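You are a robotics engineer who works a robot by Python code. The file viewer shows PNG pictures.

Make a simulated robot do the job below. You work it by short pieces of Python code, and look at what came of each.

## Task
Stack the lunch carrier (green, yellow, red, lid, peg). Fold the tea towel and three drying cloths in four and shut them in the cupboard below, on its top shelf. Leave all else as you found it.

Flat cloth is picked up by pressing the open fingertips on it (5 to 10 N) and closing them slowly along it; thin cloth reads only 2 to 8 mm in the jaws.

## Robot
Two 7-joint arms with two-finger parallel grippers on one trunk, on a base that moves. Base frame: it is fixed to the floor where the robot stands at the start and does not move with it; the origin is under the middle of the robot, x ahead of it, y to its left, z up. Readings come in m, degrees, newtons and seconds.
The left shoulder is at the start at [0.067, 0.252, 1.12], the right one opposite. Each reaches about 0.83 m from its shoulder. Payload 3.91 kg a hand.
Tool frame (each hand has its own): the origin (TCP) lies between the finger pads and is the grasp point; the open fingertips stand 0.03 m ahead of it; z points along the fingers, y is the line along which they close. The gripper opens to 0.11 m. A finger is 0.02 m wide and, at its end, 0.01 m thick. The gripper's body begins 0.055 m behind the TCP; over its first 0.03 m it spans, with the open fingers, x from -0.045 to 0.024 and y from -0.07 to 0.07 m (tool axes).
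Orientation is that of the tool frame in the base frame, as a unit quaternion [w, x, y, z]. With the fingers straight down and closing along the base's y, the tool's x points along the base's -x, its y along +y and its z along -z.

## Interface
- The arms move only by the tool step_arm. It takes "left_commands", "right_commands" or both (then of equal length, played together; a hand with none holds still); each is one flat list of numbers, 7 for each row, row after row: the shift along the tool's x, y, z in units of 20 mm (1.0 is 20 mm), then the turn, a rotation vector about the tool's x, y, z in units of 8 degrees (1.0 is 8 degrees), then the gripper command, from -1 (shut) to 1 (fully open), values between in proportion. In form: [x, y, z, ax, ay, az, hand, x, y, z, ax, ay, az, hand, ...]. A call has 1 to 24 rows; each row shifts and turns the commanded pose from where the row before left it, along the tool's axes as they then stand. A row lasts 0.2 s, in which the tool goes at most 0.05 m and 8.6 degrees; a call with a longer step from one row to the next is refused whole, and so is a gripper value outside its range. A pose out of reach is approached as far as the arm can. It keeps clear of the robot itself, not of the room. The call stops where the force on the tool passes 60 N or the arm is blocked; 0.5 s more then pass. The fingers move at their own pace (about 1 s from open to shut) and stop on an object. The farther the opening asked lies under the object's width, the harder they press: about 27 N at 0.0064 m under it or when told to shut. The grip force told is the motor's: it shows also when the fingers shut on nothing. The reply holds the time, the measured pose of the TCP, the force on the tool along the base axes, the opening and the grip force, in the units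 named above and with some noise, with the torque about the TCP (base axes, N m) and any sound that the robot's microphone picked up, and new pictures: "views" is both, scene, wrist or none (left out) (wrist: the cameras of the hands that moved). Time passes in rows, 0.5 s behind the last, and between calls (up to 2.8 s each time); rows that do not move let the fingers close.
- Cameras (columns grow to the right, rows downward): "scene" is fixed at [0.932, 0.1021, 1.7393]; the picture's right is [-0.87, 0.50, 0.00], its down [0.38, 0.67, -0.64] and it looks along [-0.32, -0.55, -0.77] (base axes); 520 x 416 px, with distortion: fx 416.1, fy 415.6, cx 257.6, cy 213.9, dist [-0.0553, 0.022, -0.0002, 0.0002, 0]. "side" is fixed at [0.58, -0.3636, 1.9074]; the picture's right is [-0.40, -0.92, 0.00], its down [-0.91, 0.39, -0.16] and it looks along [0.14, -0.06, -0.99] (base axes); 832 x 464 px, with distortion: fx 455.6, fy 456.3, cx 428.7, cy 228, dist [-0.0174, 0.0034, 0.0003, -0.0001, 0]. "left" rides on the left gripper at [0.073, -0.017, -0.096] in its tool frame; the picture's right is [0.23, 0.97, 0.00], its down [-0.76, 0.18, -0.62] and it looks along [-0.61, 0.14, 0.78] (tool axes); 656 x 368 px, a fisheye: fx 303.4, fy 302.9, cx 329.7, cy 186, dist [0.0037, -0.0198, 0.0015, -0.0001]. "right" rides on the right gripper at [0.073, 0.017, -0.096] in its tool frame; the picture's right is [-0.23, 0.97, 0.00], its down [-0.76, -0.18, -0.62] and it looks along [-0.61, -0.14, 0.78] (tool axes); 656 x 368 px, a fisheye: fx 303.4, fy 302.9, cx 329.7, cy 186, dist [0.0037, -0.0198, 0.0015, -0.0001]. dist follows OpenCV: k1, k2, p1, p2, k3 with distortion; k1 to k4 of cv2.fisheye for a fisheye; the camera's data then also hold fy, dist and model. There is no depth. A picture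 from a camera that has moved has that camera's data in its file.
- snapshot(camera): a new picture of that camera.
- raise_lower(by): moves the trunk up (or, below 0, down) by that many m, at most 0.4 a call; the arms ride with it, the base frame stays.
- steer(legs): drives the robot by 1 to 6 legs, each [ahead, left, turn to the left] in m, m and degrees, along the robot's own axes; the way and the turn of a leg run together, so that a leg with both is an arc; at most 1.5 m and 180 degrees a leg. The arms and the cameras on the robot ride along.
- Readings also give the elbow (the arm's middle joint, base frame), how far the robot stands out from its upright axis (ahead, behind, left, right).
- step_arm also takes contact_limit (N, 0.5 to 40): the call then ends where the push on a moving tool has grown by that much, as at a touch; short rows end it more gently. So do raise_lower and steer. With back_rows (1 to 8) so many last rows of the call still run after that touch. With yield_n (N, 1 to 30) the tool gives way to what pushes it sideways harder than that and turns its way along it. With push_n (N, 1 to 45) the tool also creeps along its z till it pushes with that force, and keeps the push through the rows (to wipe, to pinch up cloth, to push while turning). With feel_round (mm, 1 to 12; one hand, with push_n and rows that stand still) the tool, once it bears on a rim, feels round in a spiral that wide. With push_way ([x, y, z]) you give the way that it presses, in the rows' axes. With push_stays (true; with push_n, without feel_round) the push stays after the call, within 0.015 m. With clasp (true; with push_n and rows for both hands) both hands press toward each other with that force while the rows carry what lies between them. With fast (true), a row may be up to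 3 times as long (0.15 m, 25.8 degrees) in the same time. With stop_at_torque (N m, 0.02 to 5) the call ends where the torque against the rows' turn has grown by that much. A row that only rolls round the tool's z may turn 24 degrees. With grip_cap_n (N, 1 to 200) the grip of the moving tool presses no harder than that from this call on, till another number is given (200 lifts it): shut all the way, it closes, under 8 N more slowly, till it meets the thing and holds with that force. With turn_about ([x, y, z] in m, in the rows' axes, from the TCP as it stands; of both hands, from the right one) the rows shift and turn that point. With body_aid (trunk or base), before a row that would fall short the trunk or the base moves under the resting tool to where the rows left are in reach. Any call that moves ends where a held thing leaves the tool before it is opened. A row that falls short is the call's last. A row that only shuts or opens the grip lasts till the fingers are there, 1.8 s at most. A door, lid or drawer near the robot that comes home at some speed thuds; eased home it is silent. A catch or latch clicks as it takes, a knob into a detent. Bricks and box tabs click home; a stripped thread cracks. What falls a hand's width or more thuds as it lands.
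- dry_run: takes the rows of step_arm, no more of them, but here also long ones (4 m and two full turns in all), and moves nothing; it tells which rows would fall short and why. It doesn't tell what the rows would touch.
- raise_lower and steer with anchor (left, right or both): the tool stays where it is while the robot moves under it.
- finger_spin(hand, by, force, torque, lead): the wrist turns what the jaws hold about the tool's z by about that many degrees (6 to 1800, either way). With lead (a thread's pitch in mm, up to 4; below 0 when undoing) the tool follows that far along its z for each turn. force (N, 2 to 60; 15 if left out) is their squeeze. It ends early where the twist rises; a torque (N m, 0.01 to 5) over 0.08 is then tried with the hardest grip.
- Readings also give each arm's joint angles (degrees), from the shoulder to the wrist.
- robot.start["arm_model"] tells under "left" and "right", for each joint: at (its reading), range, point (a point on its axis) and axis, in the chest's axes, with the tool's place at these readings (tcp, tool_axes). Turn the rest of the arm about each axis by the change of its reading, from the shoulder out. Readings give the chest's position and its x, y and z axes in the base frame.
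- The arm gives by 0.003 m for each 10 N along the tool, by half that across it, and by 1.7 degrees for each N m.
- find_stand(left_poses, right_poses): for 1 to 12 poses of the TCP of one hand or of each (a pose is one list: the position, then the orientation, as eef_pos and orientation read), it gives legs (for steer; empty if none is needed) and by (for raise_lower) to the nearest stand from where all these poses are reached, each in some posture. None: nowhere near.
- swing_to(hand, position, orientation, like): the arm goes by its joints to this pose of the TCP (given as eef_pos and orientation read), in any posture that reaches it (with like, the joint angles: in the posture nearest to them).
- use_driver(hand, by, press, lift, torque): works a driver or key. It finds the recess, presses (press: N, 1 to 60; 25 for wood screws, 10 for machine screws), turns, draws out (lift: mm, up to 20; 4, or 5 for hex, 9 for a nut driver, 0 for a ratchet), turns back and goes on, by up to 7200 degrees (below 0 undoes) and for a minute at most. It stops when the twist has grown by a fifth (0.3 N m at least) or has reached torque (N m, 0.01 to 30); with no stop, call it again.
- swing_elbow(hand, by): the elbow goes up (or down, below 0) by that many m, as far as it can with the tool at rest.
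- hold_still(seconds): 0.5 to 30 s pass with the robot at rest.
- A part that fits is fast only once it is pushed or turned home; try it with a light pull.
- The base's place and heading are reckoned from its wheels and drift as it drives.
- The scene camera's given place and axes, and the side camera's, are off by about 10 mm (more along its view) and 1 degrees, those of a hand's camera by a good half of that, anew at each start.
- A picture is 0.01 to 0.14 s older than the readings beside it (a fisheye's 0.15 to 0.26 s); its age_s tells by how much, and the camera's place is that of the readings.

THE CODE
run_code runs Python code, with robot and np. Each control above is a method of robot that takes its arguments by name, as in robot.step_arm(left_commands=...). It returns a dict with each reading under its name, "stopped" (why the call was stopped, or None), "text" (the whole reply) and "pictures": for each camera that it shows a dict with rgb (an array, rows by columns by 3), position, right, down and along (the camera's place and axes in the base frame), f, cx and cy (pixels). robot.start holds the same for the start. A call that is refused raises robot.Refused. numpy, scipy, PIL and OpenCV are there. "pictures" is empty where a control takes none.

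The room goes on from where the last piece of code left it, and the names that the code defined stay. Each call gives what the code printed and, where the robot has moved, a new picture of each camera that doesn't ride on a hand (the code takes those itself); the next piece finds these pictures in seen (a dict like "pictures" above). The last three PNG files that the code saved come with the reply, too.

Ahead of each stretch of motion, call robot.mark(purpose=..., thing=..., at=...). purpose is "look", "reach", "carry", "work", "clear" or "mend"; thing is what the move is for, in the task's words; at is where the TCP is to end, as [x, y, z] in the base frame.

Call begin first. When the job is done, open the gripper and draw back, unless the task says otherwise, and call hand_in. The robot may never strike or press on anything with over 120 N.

Request:
begin()

```text
The code runs in /workdir/runs/start0.
clock: 0.0
left_eef_pos: [0.4272, -0.0577, 1.0893]
left_orientation: [-0.003, 0.001, 1.0, 0.001]
left_ft_force: [0.0, 0.0, 0.0]
left_torque: [0.0, 0.0, 0.0]
left_gripper_width: 0.11
left_finger_force: 0.1
left_joint angles: [137.5, 3.7, -84.7, 88.2, 109.4, -96.9, 86.4]
left_elbow: [0.3819, 0.244, 1.2331]
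right_eef_pos: [0.3766, -0.3917, 1.0963]
right_orientation: [0.003, -0.003, 1.0, -0.003]
right_ft_force: [0.0, 0.0, 0.0]
right_torque: [0.0, 0.0, 0.0]
right_gripper_width: 0.11
right_finger_force: 0.1
right_joint angles: [22.0, 115.1, 22.7, 119.1, 118.8, -90.7, 35.4]
right_elbow: [0.1109, -0.5479, 1.2682]
trunk travel left (down, up): [-0.384, 0.13]
robot x, y, heading: [0.0014, 0.0006, 0.1]
stands out: [0.48, 0.3, 0.32, 0.63]
chest position: [0.0496, -0.0001, 1.1297]
chest axes: [[0.8812, 0.0, -0.4727], [0.0, 1.0, 0.0], [0.4727, 0.0, 0.8812]]
at 0 s; pictures: scene, side
```

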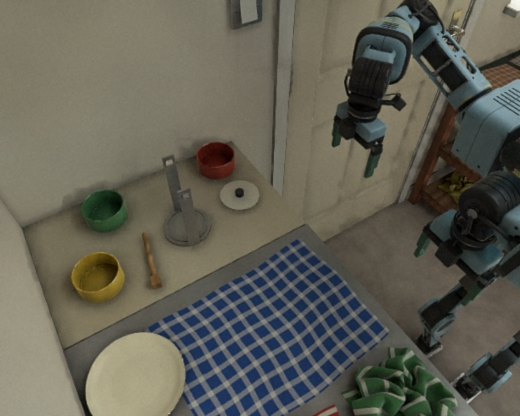

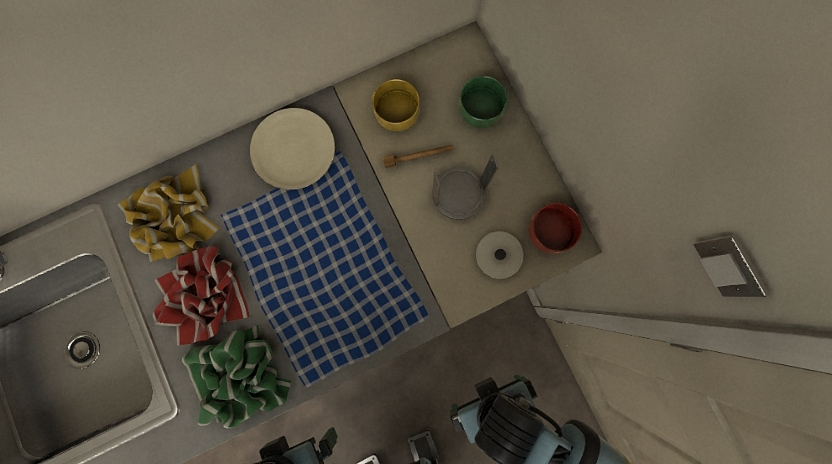

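```python
import json, os
from PIL import Image
print(robot.start.keys())
print({k:v for k,v in robot.start.items() if k not in ('pictures','text')})
for k,p in robot.start['pictures'].items():
    print(k,{a:(b if a!='rgb' else b.shape) for a,b in p.items()})
print([m for m in dir(robot) if not m.startswith('_')])
print(os.getcwd(), os.listdir('.'))
P=robot.start['pictures']
Image.fromarray(P['scene']['rgb']).resize((1560,1248),Image.LANCZOS).save('a.png')
Image.fromarray(P['side']['rgb']).resize((1664,928),Image.LANCZOS).save('b.png')
```

```text
dict_keys(['stopped', 'text', 'clock', 'left_eef_pos', 'left_orientation', 'left_ft_force', 'left_torque', 'left_gripper_width', 'left_finger_force', 'left_joint angles', 'left_elbow', 'right_eef_pos', 'right_orientation', 'right_ft_force', 'right_torque', 'right_gripper_width', 'right_finger_force', 'right_joint angles', 'right_elbow', 'trunk travel left (down, up)', 'robot x, y, heading', 'stands out', 'chest position', 'chest axes', 'pictures', 'arm_model'])
{'stopped': None, 'clock': 0.0, 'left_eef_pos': [0.4272, -0.0577, 1.0893], 'left_orientation': [-0.003, 0.001, 1.0, 0.001], 'left_ft_force': [0.0, 0.0, 0.0], 'left_torque': [0.0, 0.0, 0.0], 'left_gripper_width': 0.11, 'left_finger_force': 0.1, 'left_joint angles': [137.5, 3.7, -84.7, 88.2, 109.4, -96.9, 86.4], 'left_elbow': [0.3819, 0.244, 1.2331], 'right_eef_pos': [0.3766, -0.3917, 1.0963], 'right_orientation': [0.003, -0.003, 1.0, -0.003], 'right_ft_force': [0.0, 0.0, 0.0], 'right_torque': [0.0, 0.0, 0.0], 'right_gripper_width': 0.11, 'right_finger_force': 0.1, 'right_joint angles': [22.0, 115.1, 22.7, 119.1, 118.8, -90.7, 35.4], 'right_elbow': [0.1109, -0.5479, 1.2682], 'trunk travel left (down, up)': [-0.384, 0.13], 'robot x, y, heading': [0.0014, 0.0006, 0.1], 'stands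 out': [0.48, 0.3, 0.32, 0.63], 'chest position': [0.0496, -0.0001, 1.1297], 'chest axes': [[0.8812, 0.0, -0.4727], [0.0, 1.0, 0.0], [0.4727, 0.0, 0.8812]], 'arm_model': {'left': {'at': [137.49, 3.73, -84.7, 88.23, 109.42, -96.88, 86.43], 'range': [[-66.0, 170.0], [-23.0, 147.0], [-147.0, 147.0], [2.0, 144.0], [-164.0, 164.0], [-115.0, 115.0], [-172.0, 172.0]], 'point': [[0.02, 0.182, 0.0], [0.02, 0.252, 0.0], [0.0873, 0.2585, 0.0734], [0.2437, 0.2439, 0.2481], [0.2636, 0.1493, 0.2831], [0.2629, -0.0577, 0.3109], [0.2887, -0.0577, 0.2623]], 'axis': [[0.0, -1.0, 0.0], [-0.7371, 0.0, 0.6758], [-0.6743, -0.0651, -0.7356], [0.738, -0.0921, -0.6685], [0.0034, 0.9911, -0.1328], [-0.8818, -0.0597, -0.4679], [-0.4686, -0.0009, 0.8834]], 'slides': [False, False, False, False, False, False, False], 'tcp': [0.3519, -0.0576, 0.143], 'tool_axes': [[-0.8834, 0.0025, -0.4686], [0.0018, 1.0, 0.002], [0.4686, 0.0009, -0.8834]]}, 'right': {'at': [22.01, 115.12, 22.73, 119.12, 118.84, -90.67, 35.4], 'range': [[-66.0, 170.0], [-23.0, 147.0], [-147.0, 147.0], [2.0, 144.0], [-164.0, 164.0], [-115.0, 115.0], [-172.0, 172.0]], 'point': [[0.02, -0.182, 0.0], [0.02, -0.252, 0.0], [0.0041, -0.3424, 0.0393], [-0.0112, -0.5484, 0.1511], [0.065, -0.5123, 0.2099], [0.2133, -0.3904, 0.2921], [0.2395, -0.3907, 0.2438]], 'axis': [[0.0, -1.0, 0.0], [-0.9271, 0.0, -0.3748], [-0.1591, -0.9054, 0.3936], [-0.6711, 0.3916, 0.6295], [0.71, 0.5839, 0.3937], [0.5107, -0.8118, 0.2831], [0.4766, -0.0067, -0.8791]], 'slides': [False, False, False, False, False, False, False], 'tcp': [0.3038, -0.3916, 0.1251], 'tool_axes': [[-0.8791, -0.0056, -0.4765], [-0.0017, 1.0, -0.0086], [0.4766, -0.0067, -0.8791]]}}}
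scene {'position': array([0.932 , 0.1021, 1.7393]), 'right': array([-0.8674,  0.4976,  0.    ]), 'down': array([ 0.3844,  0.6701, -0.635 ]), 'along': array([-0.316 , -0.5508, -0.7725]), 'f': 416.1, 'cx': 257.6, 'cy': 213.9, 'fy': 415.6, 'dist': array([-0.0553,  0.022 , -0.0002,  0.0002,  0.    ]), 'model': 'radial', 'age_s': 0.041, 'rgb': (416, 520, 3)}
right {'position': array([ 0.3022, -0.3751,  1.1911]), 'right': array([ 0.223 ,  0.9748, -0.0046]), 'down': array([ 0.7601, -0.171 ,  0.6269]), 'along': array([ 0.6104, -0.1433, -0.7791]), 'f': 303.4, 'cx': 329.7, 'cy': 186.0, 'fy': 302.9, 'dist': array([ 0.0037, -0.0198,  0.0015, -0.0001]), 'model': 'fisheye', 'age_s': 0.235, 'rgb': (368, 656, 3)}
left {'position': array([ 0.355 , -0.0748,  1.1857]), 'right': array([-0.2234,  0.9747,  0.0033]), 'down': array([0.7656, 0.1734, 0.6196]), 'along': array([ 0.6033,  0.141 , -0.785 ]), 'f': 303.4, 'cx': 329.7, 'cy': 186.0, 'fy': 302.9, 'dist': array([ 0.0037, -0.0198,  0.0015, -0.0001]), 'model': 'fisheye', 'age_s': 0.183, 'rgb': (368, 656, 3)}
side {'position': array([ 0.58  , -0.3636,  1.9074]), 'right': array([-0.3983, -0.9173,  0.    ]), 'down': array([-0.9058,  0.3933, -0.1577]), 'along': array([ 0.1447, -0.0628, -0.9875]), 'f': 455.6, 'cx': 428.7, 'cy': 228.0, 'fy': 456.3, 'dist': array([-0.0174,  0.0034,  0.0003, -0.0001,  0.    ]), 'model': 'radial', 'age_s': 0.027, 'rgb': (464, 832, 3)}
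['Refused', 'start']
/workdir/runs/start0 ['now.json', '.link', '.new', '.mark', '.shown', 'printed.txt', 'pics']
at 0 s; pictures: a.png, b.png
```

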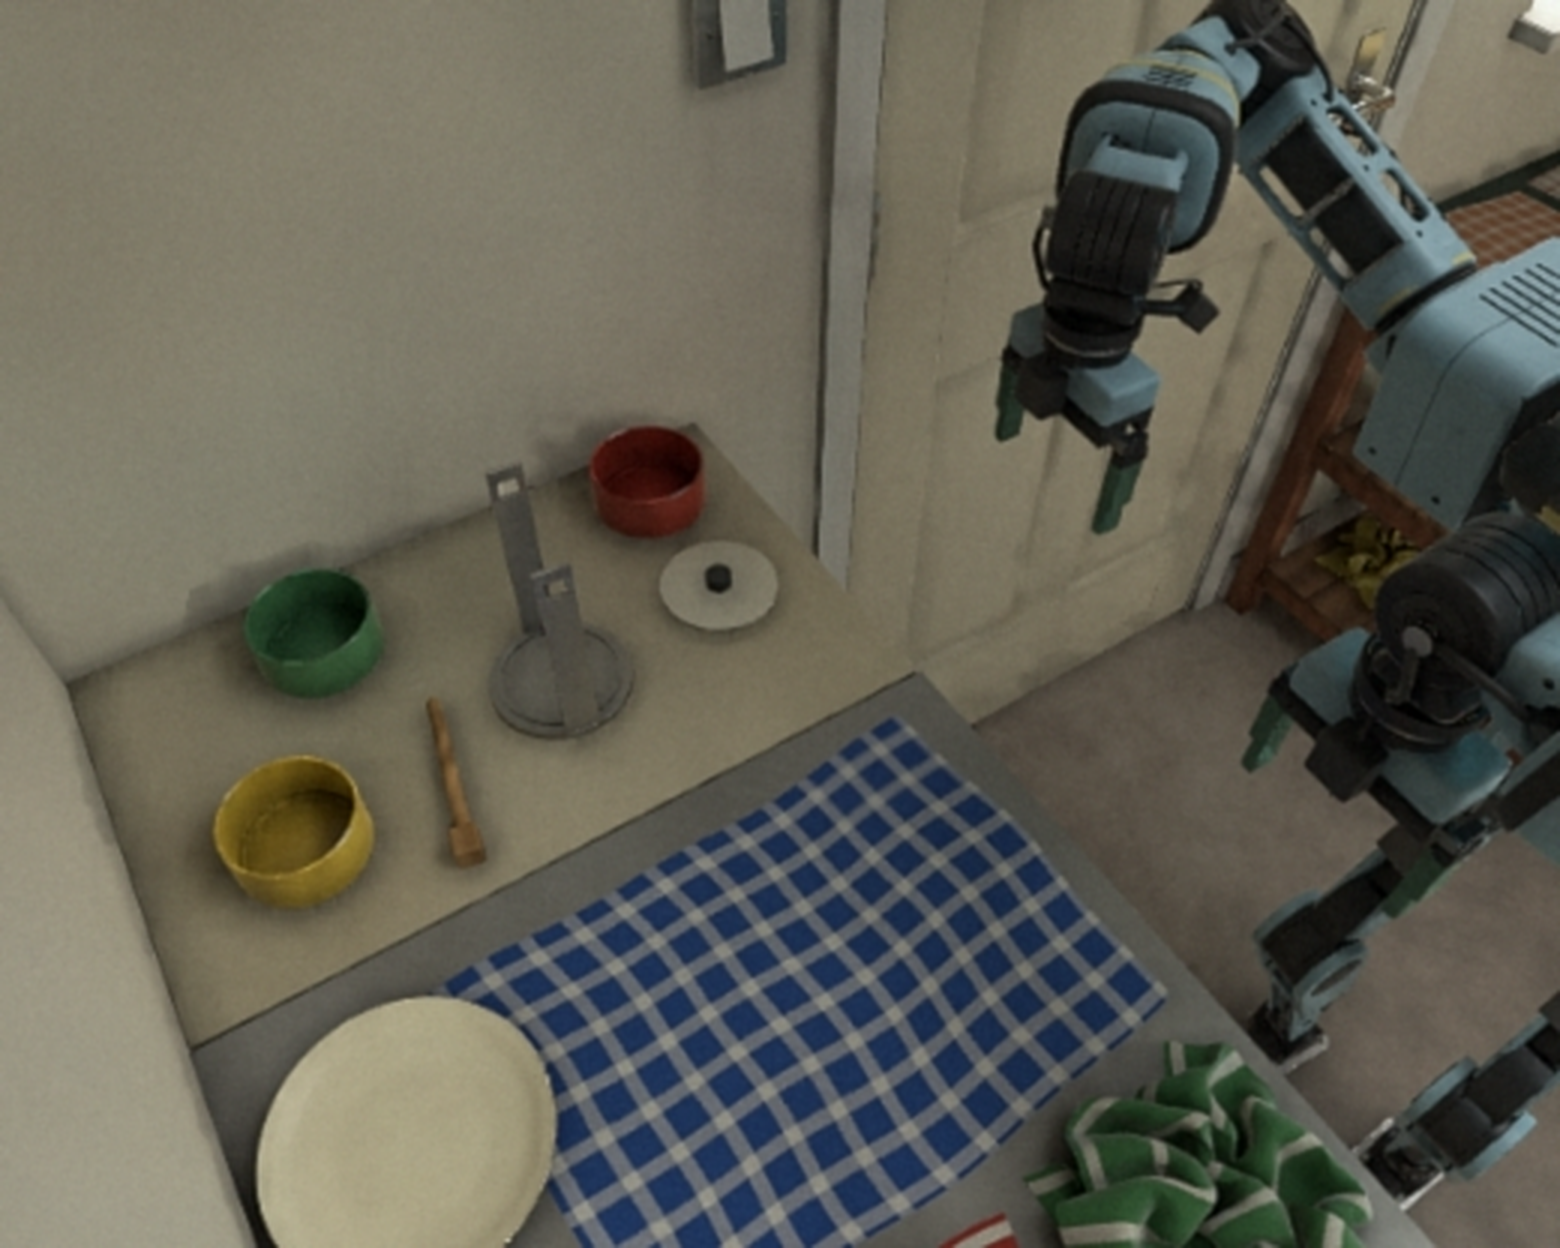

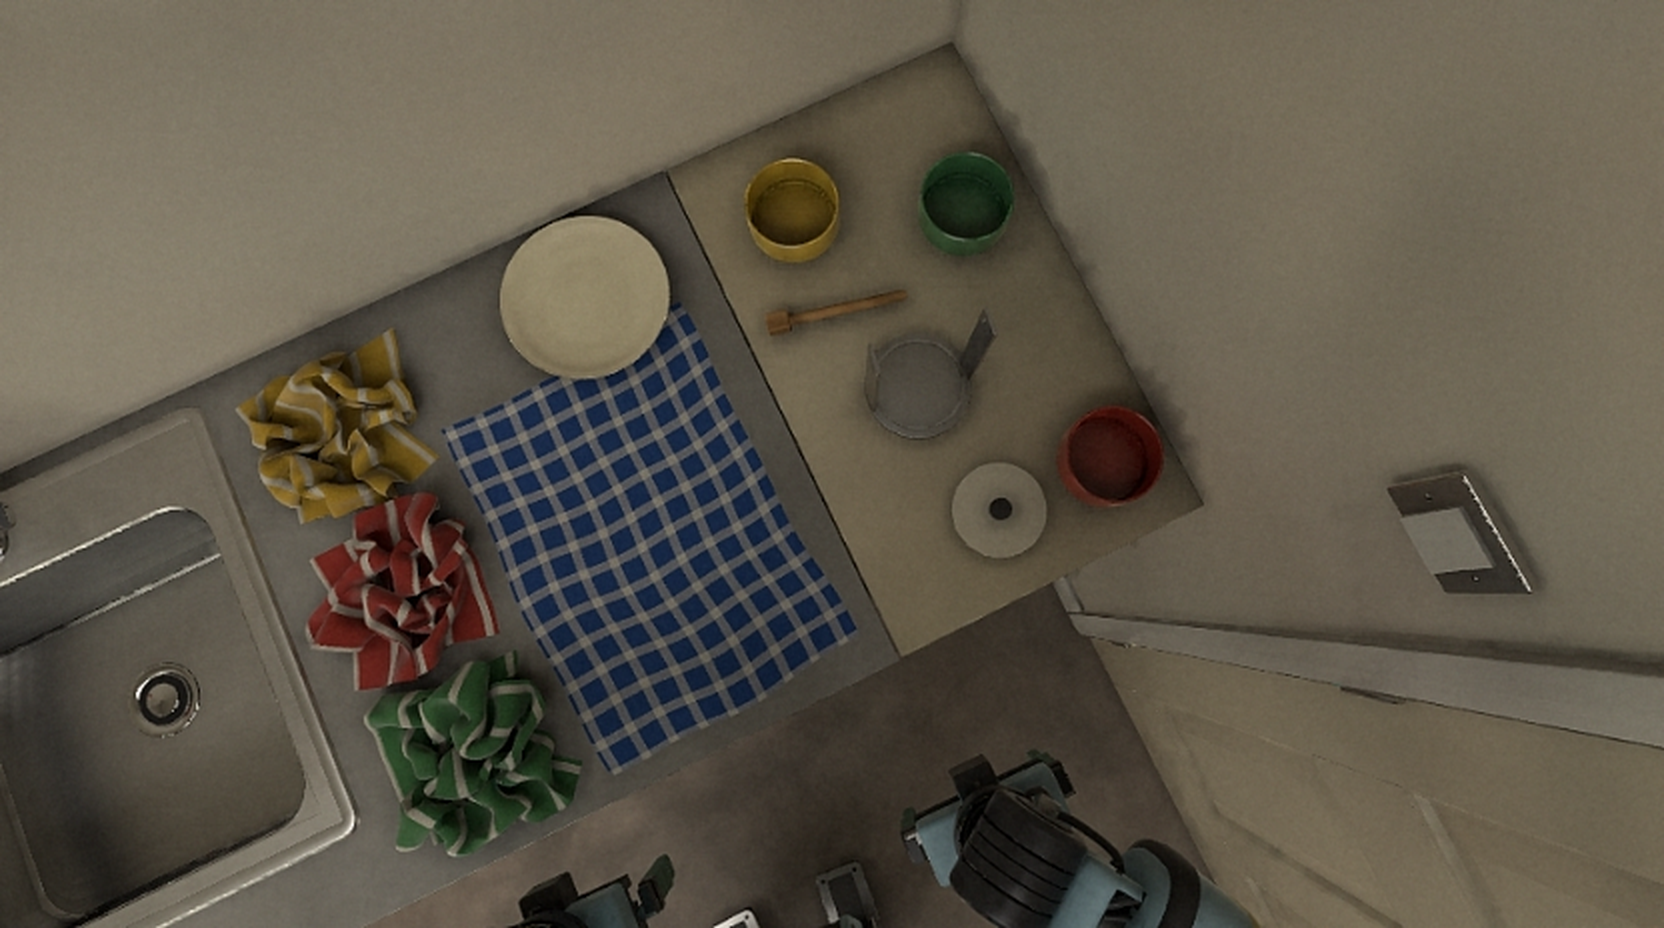

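```python
import cv2
from scipy.spatial.transform import Rotation as Rot
np.set_printoptions(precision=4,suppress=True)
def ray(p,uv):
    K=np.array([[p['f'],0,p['cx']],[0,p.get('fy',p['f']),p['cy']],[0,0,1.]])
    pts=np.array(uv,float).reshape(-1,1,2)
    if p.get('model')=='fisheye':
        n=cv2.fisheye.undistortPoints(pts,K,np.array(p['dist'],float)).reshape(-1,2)
    else:
        n=cv2.undistortPoints(pts,K,np.array(p['dist'],float)).reshape(-1,2)
    d=n[:,:1]*p['right']+n[:,1:]*p['down']+p['along']
    d/=np.linalg.norm(d,axis=1,keepdims=True)
    return d if np.ndim(uv)>1 else d[0]
def onz(p,uv,z):
    d=ray(p,uv); o=np.array(p['position'])
    t=(z-o[2])/d[...,2]
    return o+d*(t[...,None] if np.ndim(t) else t)
def onplane(p,uv,axis,val):
    d=ray(p,uv); o=np.array(p['position'])
    t=(val-o[axis])/d[...,axis]
    return o+d*(t[...,None] if np.ndim(t) else t)
def proj(p,X):
    X=np.array(X,float); one=X.ndim==1; X=X.reshape(-1,3)
    R=np.array([p['right'],p['down'],p['along']])
    c=(X-p['position'])@R.T
    K=np.array([[p['f'],0,p['cx']],[0,p.get('fy',p['f']),p['cy']],[0,0,1.]])
    if p.get('model')=='fisheye':
        r=np.hypot(c[:,0],c[:,1]); th=np.arctan2(r,c[:,2]); k=p['dist']
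        thd=th*(1+k[0]*th**2+k[1]*th**4+k[2]*th**6+k[3]*th**8)
        s=thd/np.maximum(r,1e-9)
        uv=np.stack([K[0,0]*c[:,0]*s+K[0,2],K[1,1]*c[:,1]*s+K[1,2]],1)
    else:
        uv=cv2.projectPoints(c.reshape(-1,1,3),np.zeros(3),np.zeros(3),K,np.array(p['dist'],float))[0].reshape(-1,2)
    return uv[0] if one else uv
def tri(*obs):
    A=np.zeros((3,3));b=np.zeros(3);rs=[]
    for p,uv in obs:
        d=ray(p,uv);M=np.eye(3)-np.outer(d,d);A+=M;b+=M@p['position'];rs.append((M,p['position']))
    X=np.linalg.solve(A,b)
    return X,[round(float(np.linalg.norm(M@(X-o))),4) for M,o in rs]
def crop(p,box,s,name,grid=True,step=20,gain=1.0):
    im=p['rgb'] if isinstance(p,dict) else p
    x0,y0,x1,y1=box
    c=im[y0:y1,x0:x1]
    if gain!=1: c=np.clip(c.astype(float)*gain,0,255).astype(np.uint8)
    c=cv2.resize(c,None,fx=s,fy=s,interpolation=cv2.INTER_CUBIC).copy()
    if grid:
        for x in range((x0//step+1)*step,x1,step):
            X=int((x-x0+.5)*s); cv2.line(c,(X,0),(X,10),(255,255,0),1); cv2.putText(c,str(x),(X-12,24),0,0.4,(255,255,0),1)
        for y in range((y0//step+1)*step,y1,step):
            Y=int((y-y0+.5)*s); cv2.line(c,(0,Y),(10,Y),(255,255,0),1); cv2.putText(c,str(y),(12,Y+4),0,0.4,(255,255,0),1)
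    if name: Image.fromarray(c).save(name)
    return c
crop(P['left'],(0,0,656,368),2,'a.png',step=50,gain=1.2);crop(P['right'],(0,0,656,368),2,'b.png',step=50,gain=1.2)
S,D=P['scene'],P['side']
for n,a,b in [('towel near right',(893/3,717/3),(857/2,631/2)),('towel near left',(1167/3,993/3),(614/2,773/2)),('counter near seam',(917/3,672/3),(900/2,657/2)),('far seam',(192/3,1049/3),(667/2,172/2)),('far corner',(68/3,683/3),(952/2,42/2)),('near corner',(694/3,424/3),(1203/2,504/2)),('knob',(718/3,575/3),(1001/2,509/2)),('peg tip',(433/3,702/3),(905/2,295/2)),('peg head',(468/3,850/3),(772/2,322/2))]:
    print(n,tri((S,np.array(a)-.33),(D,np.array(b)-.25)))
```

```text
towel near right (array([ 0.5567, -0.3535,  0.9379]), [0.0044, 0.0044])
towel near left (array([ 0.5229, -0.0671,  0.9364]), [0.0026, 0.0026])
counter near seam (array([ 0.5137, -0.3837,  0.9352]), [0.0038, 0.0038])
far seam (array([ 1.1116, -0.3574,  0.9365]), [0.0023, 0.0023])
far corner (array([ 1.1289, -0.7219,  0.9361]), [0.0009, 0.0009])
near corner (array([ 0.5305, -0.747 ,  0.9356]), [0.0036, 0.0036])
knob (array([ 0.6122, -0.5421,  0.9557]), [0.0043, 0.0043])
peg tip (array([ 0.8698, -0.5467,  0.9411]), [0.0035, 0.0035])
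peg head (array([ 0.8955, -0.399 ,  0.952 ]), [0.0028, 0.0028])
at 0 s; pictures: a.png, b.png
```

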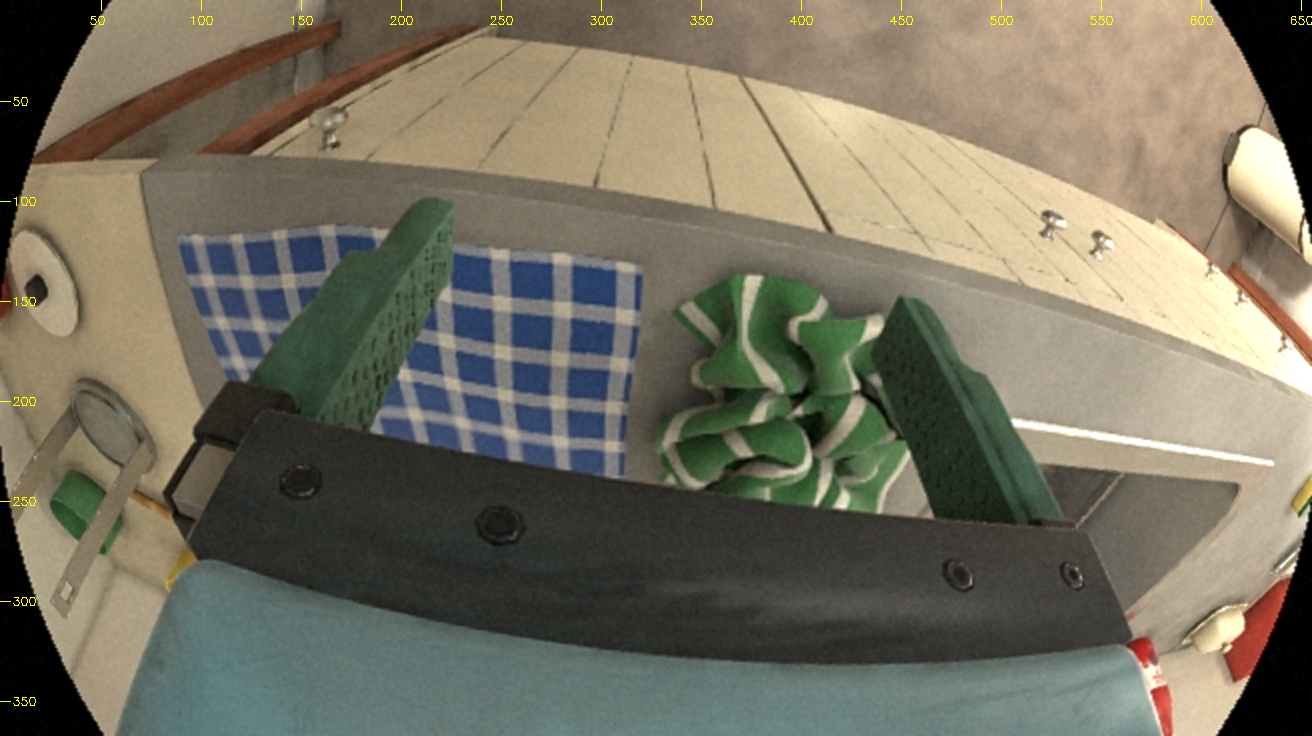

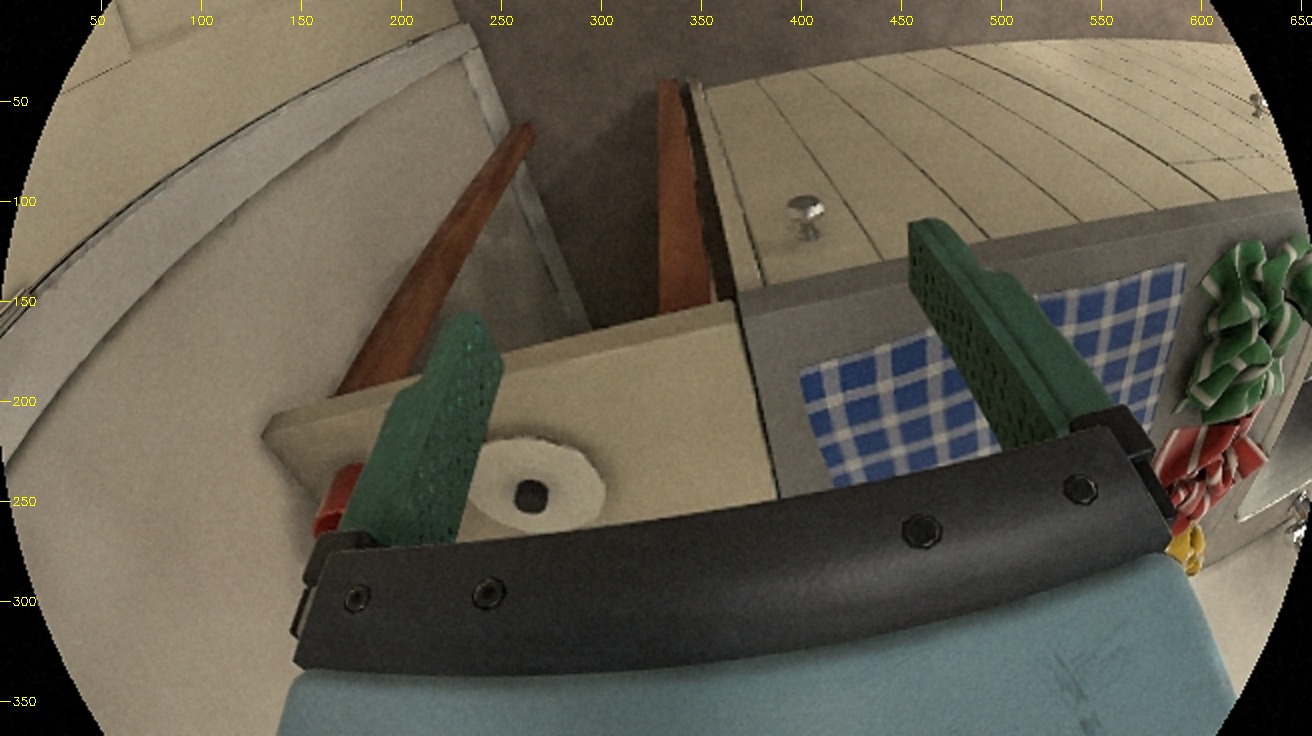

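```python
def topview(p,z,xr=(0.45,1.15),yr=(-0.78,0.35),res=0.001,name=None,gain=1.3,grid=0.05):
    xs=np.arange(xr[1],xr[0],-res); ys=np.arange(yr[1],yr[0],-res)
    Y,X=np.meshgrid(ys,xs)
    uv=proj(p,np.stack([X.ravel(),Y.ravel(),np.full(X.size,z)],1)).reshape(X.shape+(2,)).astype(np.float32)
    im=cv2.remap(p['rgb'],uv[...,0],uv[...,1],cv2.INTER_CUBIC)
    im=np.clip(im.astype(float)*gain,0,255).astype(np.uint8)
    if grid:
        for x in np.arange(np.ceil(xr[0]/grid)*grid,xr[1],grid):
            r=int(round((xr[1]-x)/res)); cv2.putText(im,'%.2f'%x,(2,r+4),0,0.4,(255,255,0),1)
            for y in np.arange(np.ceil(yr[0]/grid)*grid,yr[1],grid):
                c=int(round((yr[1]-y)/res)); cv2.drawMarker(im,(c,r),(0,255,255),cv2.MARKER_CROSS,5,1)
        for y in np.arange(np.ceil(yr[0]/grid)*grid,yr[1],grid):
            c=int(round((yr[1]-y)/res)); cv2.putText(im,'%.2f'%y,(c-18,12),0,0.4,(255,255,0),1)
    if name: Image.fromarray(im).save(name)
    return im
topview(D,0.936,name='a.png',res=0.0008);
crop(D,(360,60,610,300),5,'b.png',gain=1.5);crop(S,(60,130,280,310),6,'c.png',gain=1.4);
```

```text
at 0 s; pictures: a.png, b.png, c.png
```

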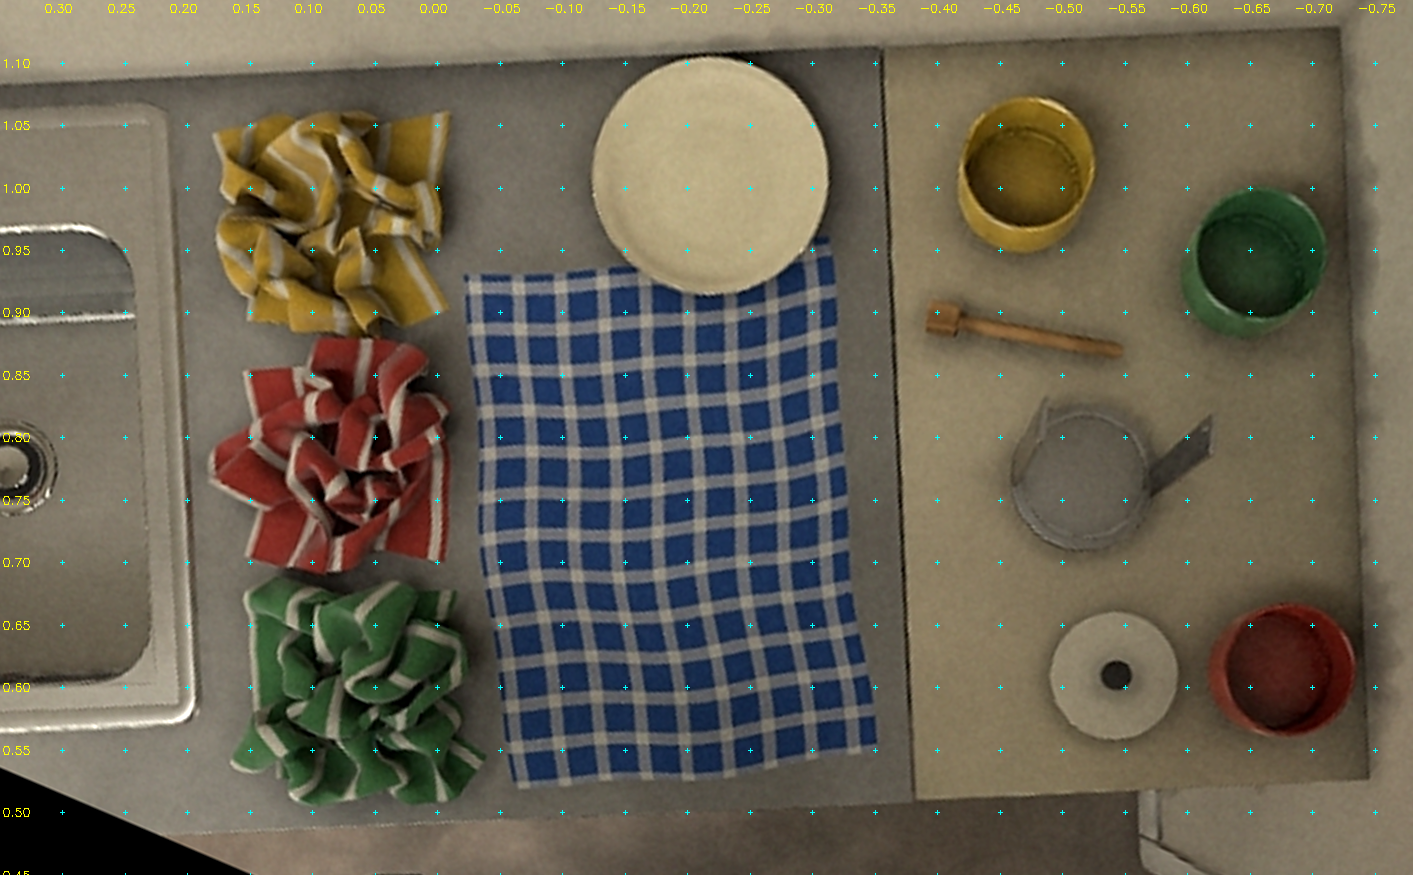

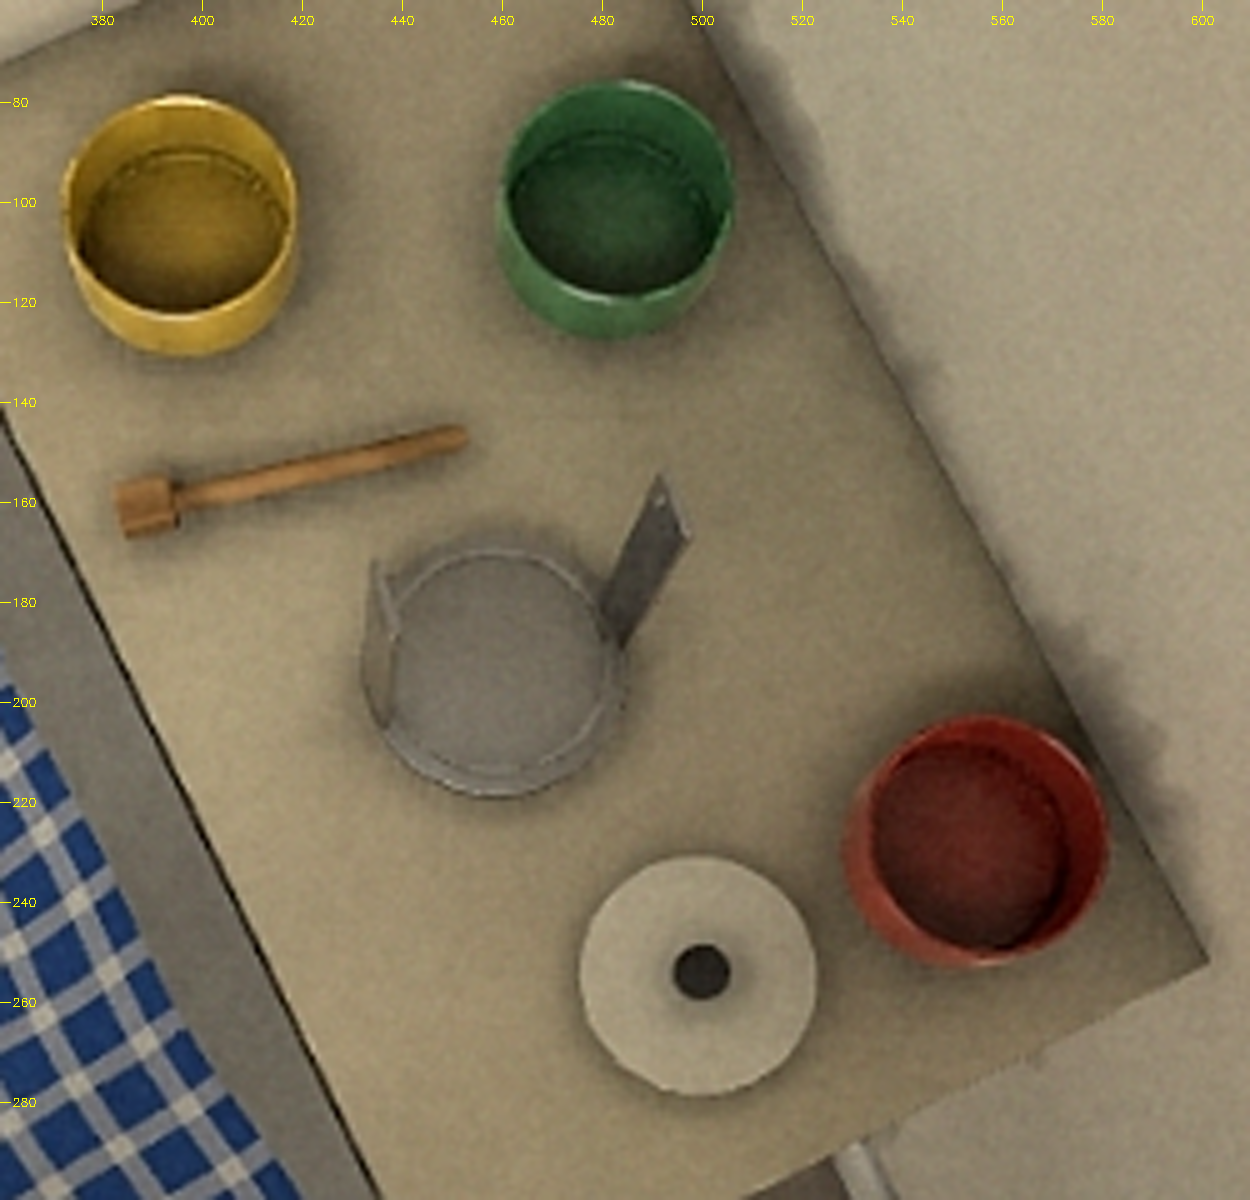

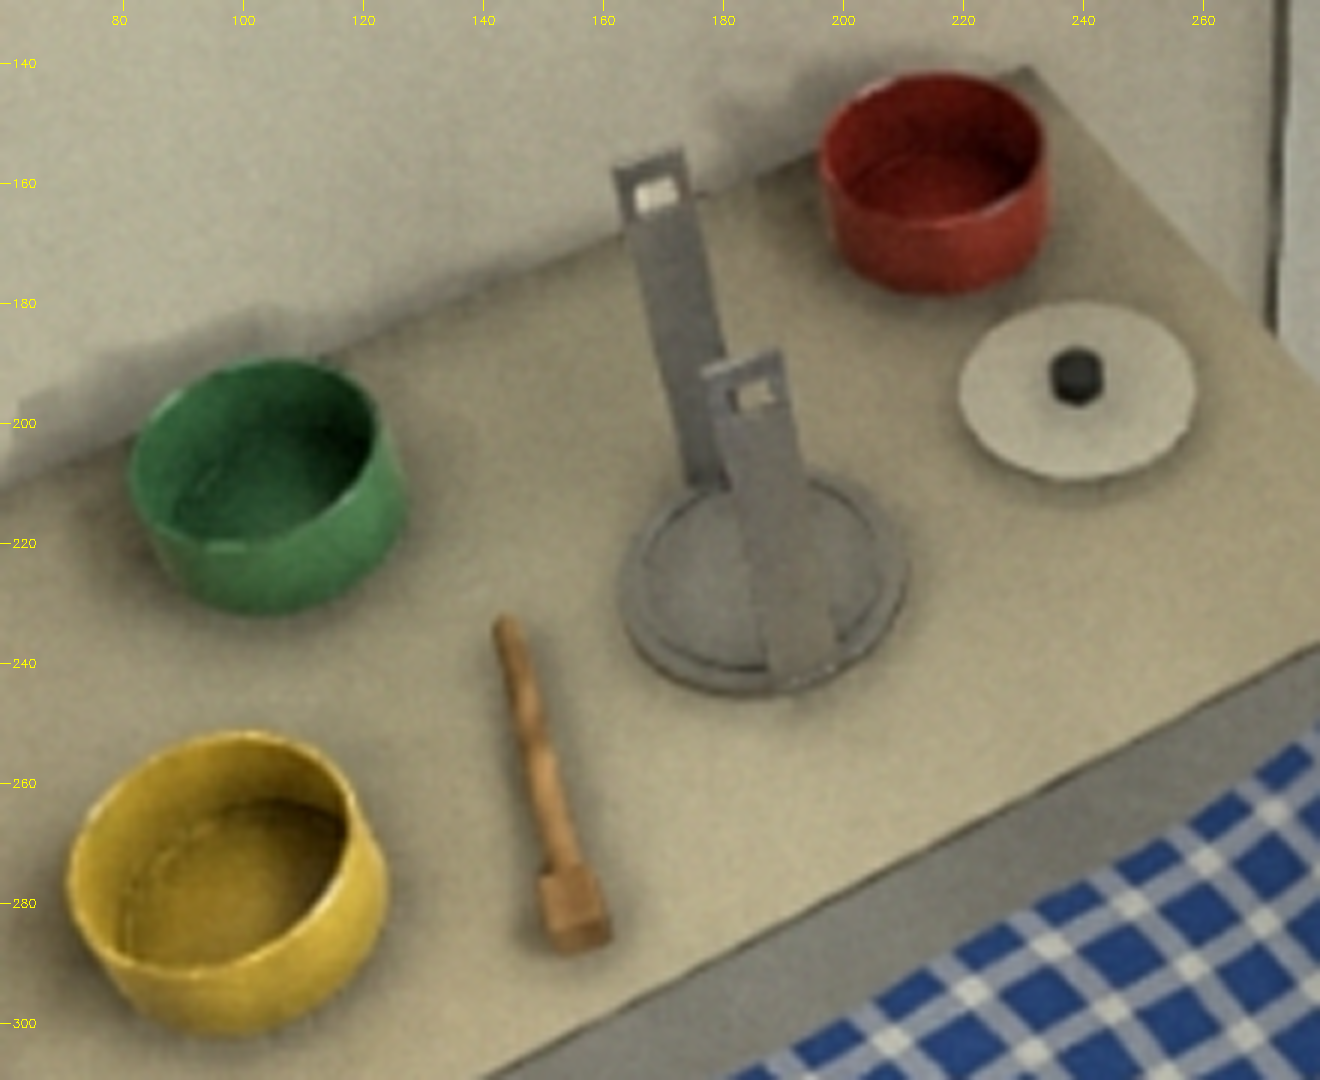

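```python
def q2R(q): return Rot.from_quat([q[1],q[2],q[3],q[0]]).as_matrix()
def R2q(R):
    q=Rot.from_matrix(R).as_quat(); return [float(q[3]),float(q[0]),float(q[1]),float(q[2])]
st=robot.start
def pose(h,s=None):
    s=s or st
    return np.array(s[h+'_eef_pos']),q2R(s[h+'_orientation'])
def fingerlines(w):
    L=[]
    for s in (1,-1):
        y0=s*w/2;y1=s*(w/2+0.01)
        L+=[[(-.01,y0,.03),(.01,y0,.03)],[(-.01,y1,.03),(.01,y1,.03)],[(-.01,y0,.03),(-.01,y1,.03)],[(.01,y0,.03),(.01,y1,.03)],[(-.01,y0,.03),(-.01,y0,-.03)],[(.01,y0,.03),(.01,y0,-.03)],[(.01,y1,.03),(.01,y1,0)]]
    return np.array(L)
def overlay(p,box,s,lines,name,gain=1.3,step=20,col=(255,0,255)):
    c=crop(p,box,s,None,gain=gain,step=step)
    for l in lines:
        l=np.array(l,float)
        if len(l)==2: l=np.linspace(l[0],l[1],8)
        uv=(proj(p,l)-np.array(box[:2])+.5)*s
        if len(l)==1: cv2.drawMarker(c,tuple(int(v) for v in uv[0]),col,cv2.MARKER_CROSS,12,1)
        else: cv2.polylines(c,[np.round(uv*16).astype(np.int32)],False,col,1,cv2.LINE_AA,4)
    if name: Image.fromarray(c).save(name)
    return c
def FL(h,s=None):
    s=s or st
    p,R=pose(h,s); return fingerlines(s[h+'_gripper_width'])@R.T+p
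a=overlay(P['left'],(140,80,540,280),4,FL('left'),None)
b=overlay(P['right'],(140,80,540,280),4,FL('right'),None)
Image.fromarray(np.vstack([a,b])).save('a.png')
overlay(S,(310,0,520,330),5,list(FL('left'))+list(FL('right')),'b.png',gain=1.6)
overlay(D,(230,360,630,464),4,list(FL('left'))+list(FL('right')),'c.png',gain=1.8);
Rdown=np.diag([-1.,1,-1])
def Ryaw(d): return Rot.from_euler('z',d,degrees=True).as_matrix()
print(robot.find_stand(right_poses=[[0.93,-0.64,1.0]+R2q(Ryaw(-90)@Rdown),[1.0,-0.47,1.0]+R2q(Ryaw(-90)@Rdown),[0.61,-0.67,1.0]+R2q(Ryaw(-90)@Rdown),[0.76,-0.51,1.22]+R2q(Ryaw(-90)@Rdown)]))
print(robot.dry_run(right_commands=[-20,0,0,0,0,0,1]))
```

```text
{'stopped': None, 'text': 'legs: [[0.225, -0.375, 0.0], [0.0, 0.0, 60.0]]\nby: 0.0', 'legs': [[0.225, -0.375, 0.0], [0.0, 0.0, 60.0]], 'by': 0.0, 'pictures': {}}
{'stopped': None, 'text': 'right hand would fall short: row 1 (row 1: joint 2 at its end (1 is at the shoulder); short by 0.129 m and 0.0 degrees; no clear posture reaches the last pose from here; it does with the base 0.2 m ahead and 0.0 to the left; with body_aid the robot looks for a place from which the rows are in reach)', 'right hand would fall short': 'row 1 (row 1: joint 2 at its end (1 is at the shoulder); short by 0.129 m and 0.0 degrees; no clear posture reaches the last pose from here; it does with the base 0.2 m ahead and 0.0 to the left; with body_aid the robot looks for a place from which the rows are in reach)', 'pictures': {}}
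at 0 s; pictures: scene, side, a.png, b.png, c.png
```

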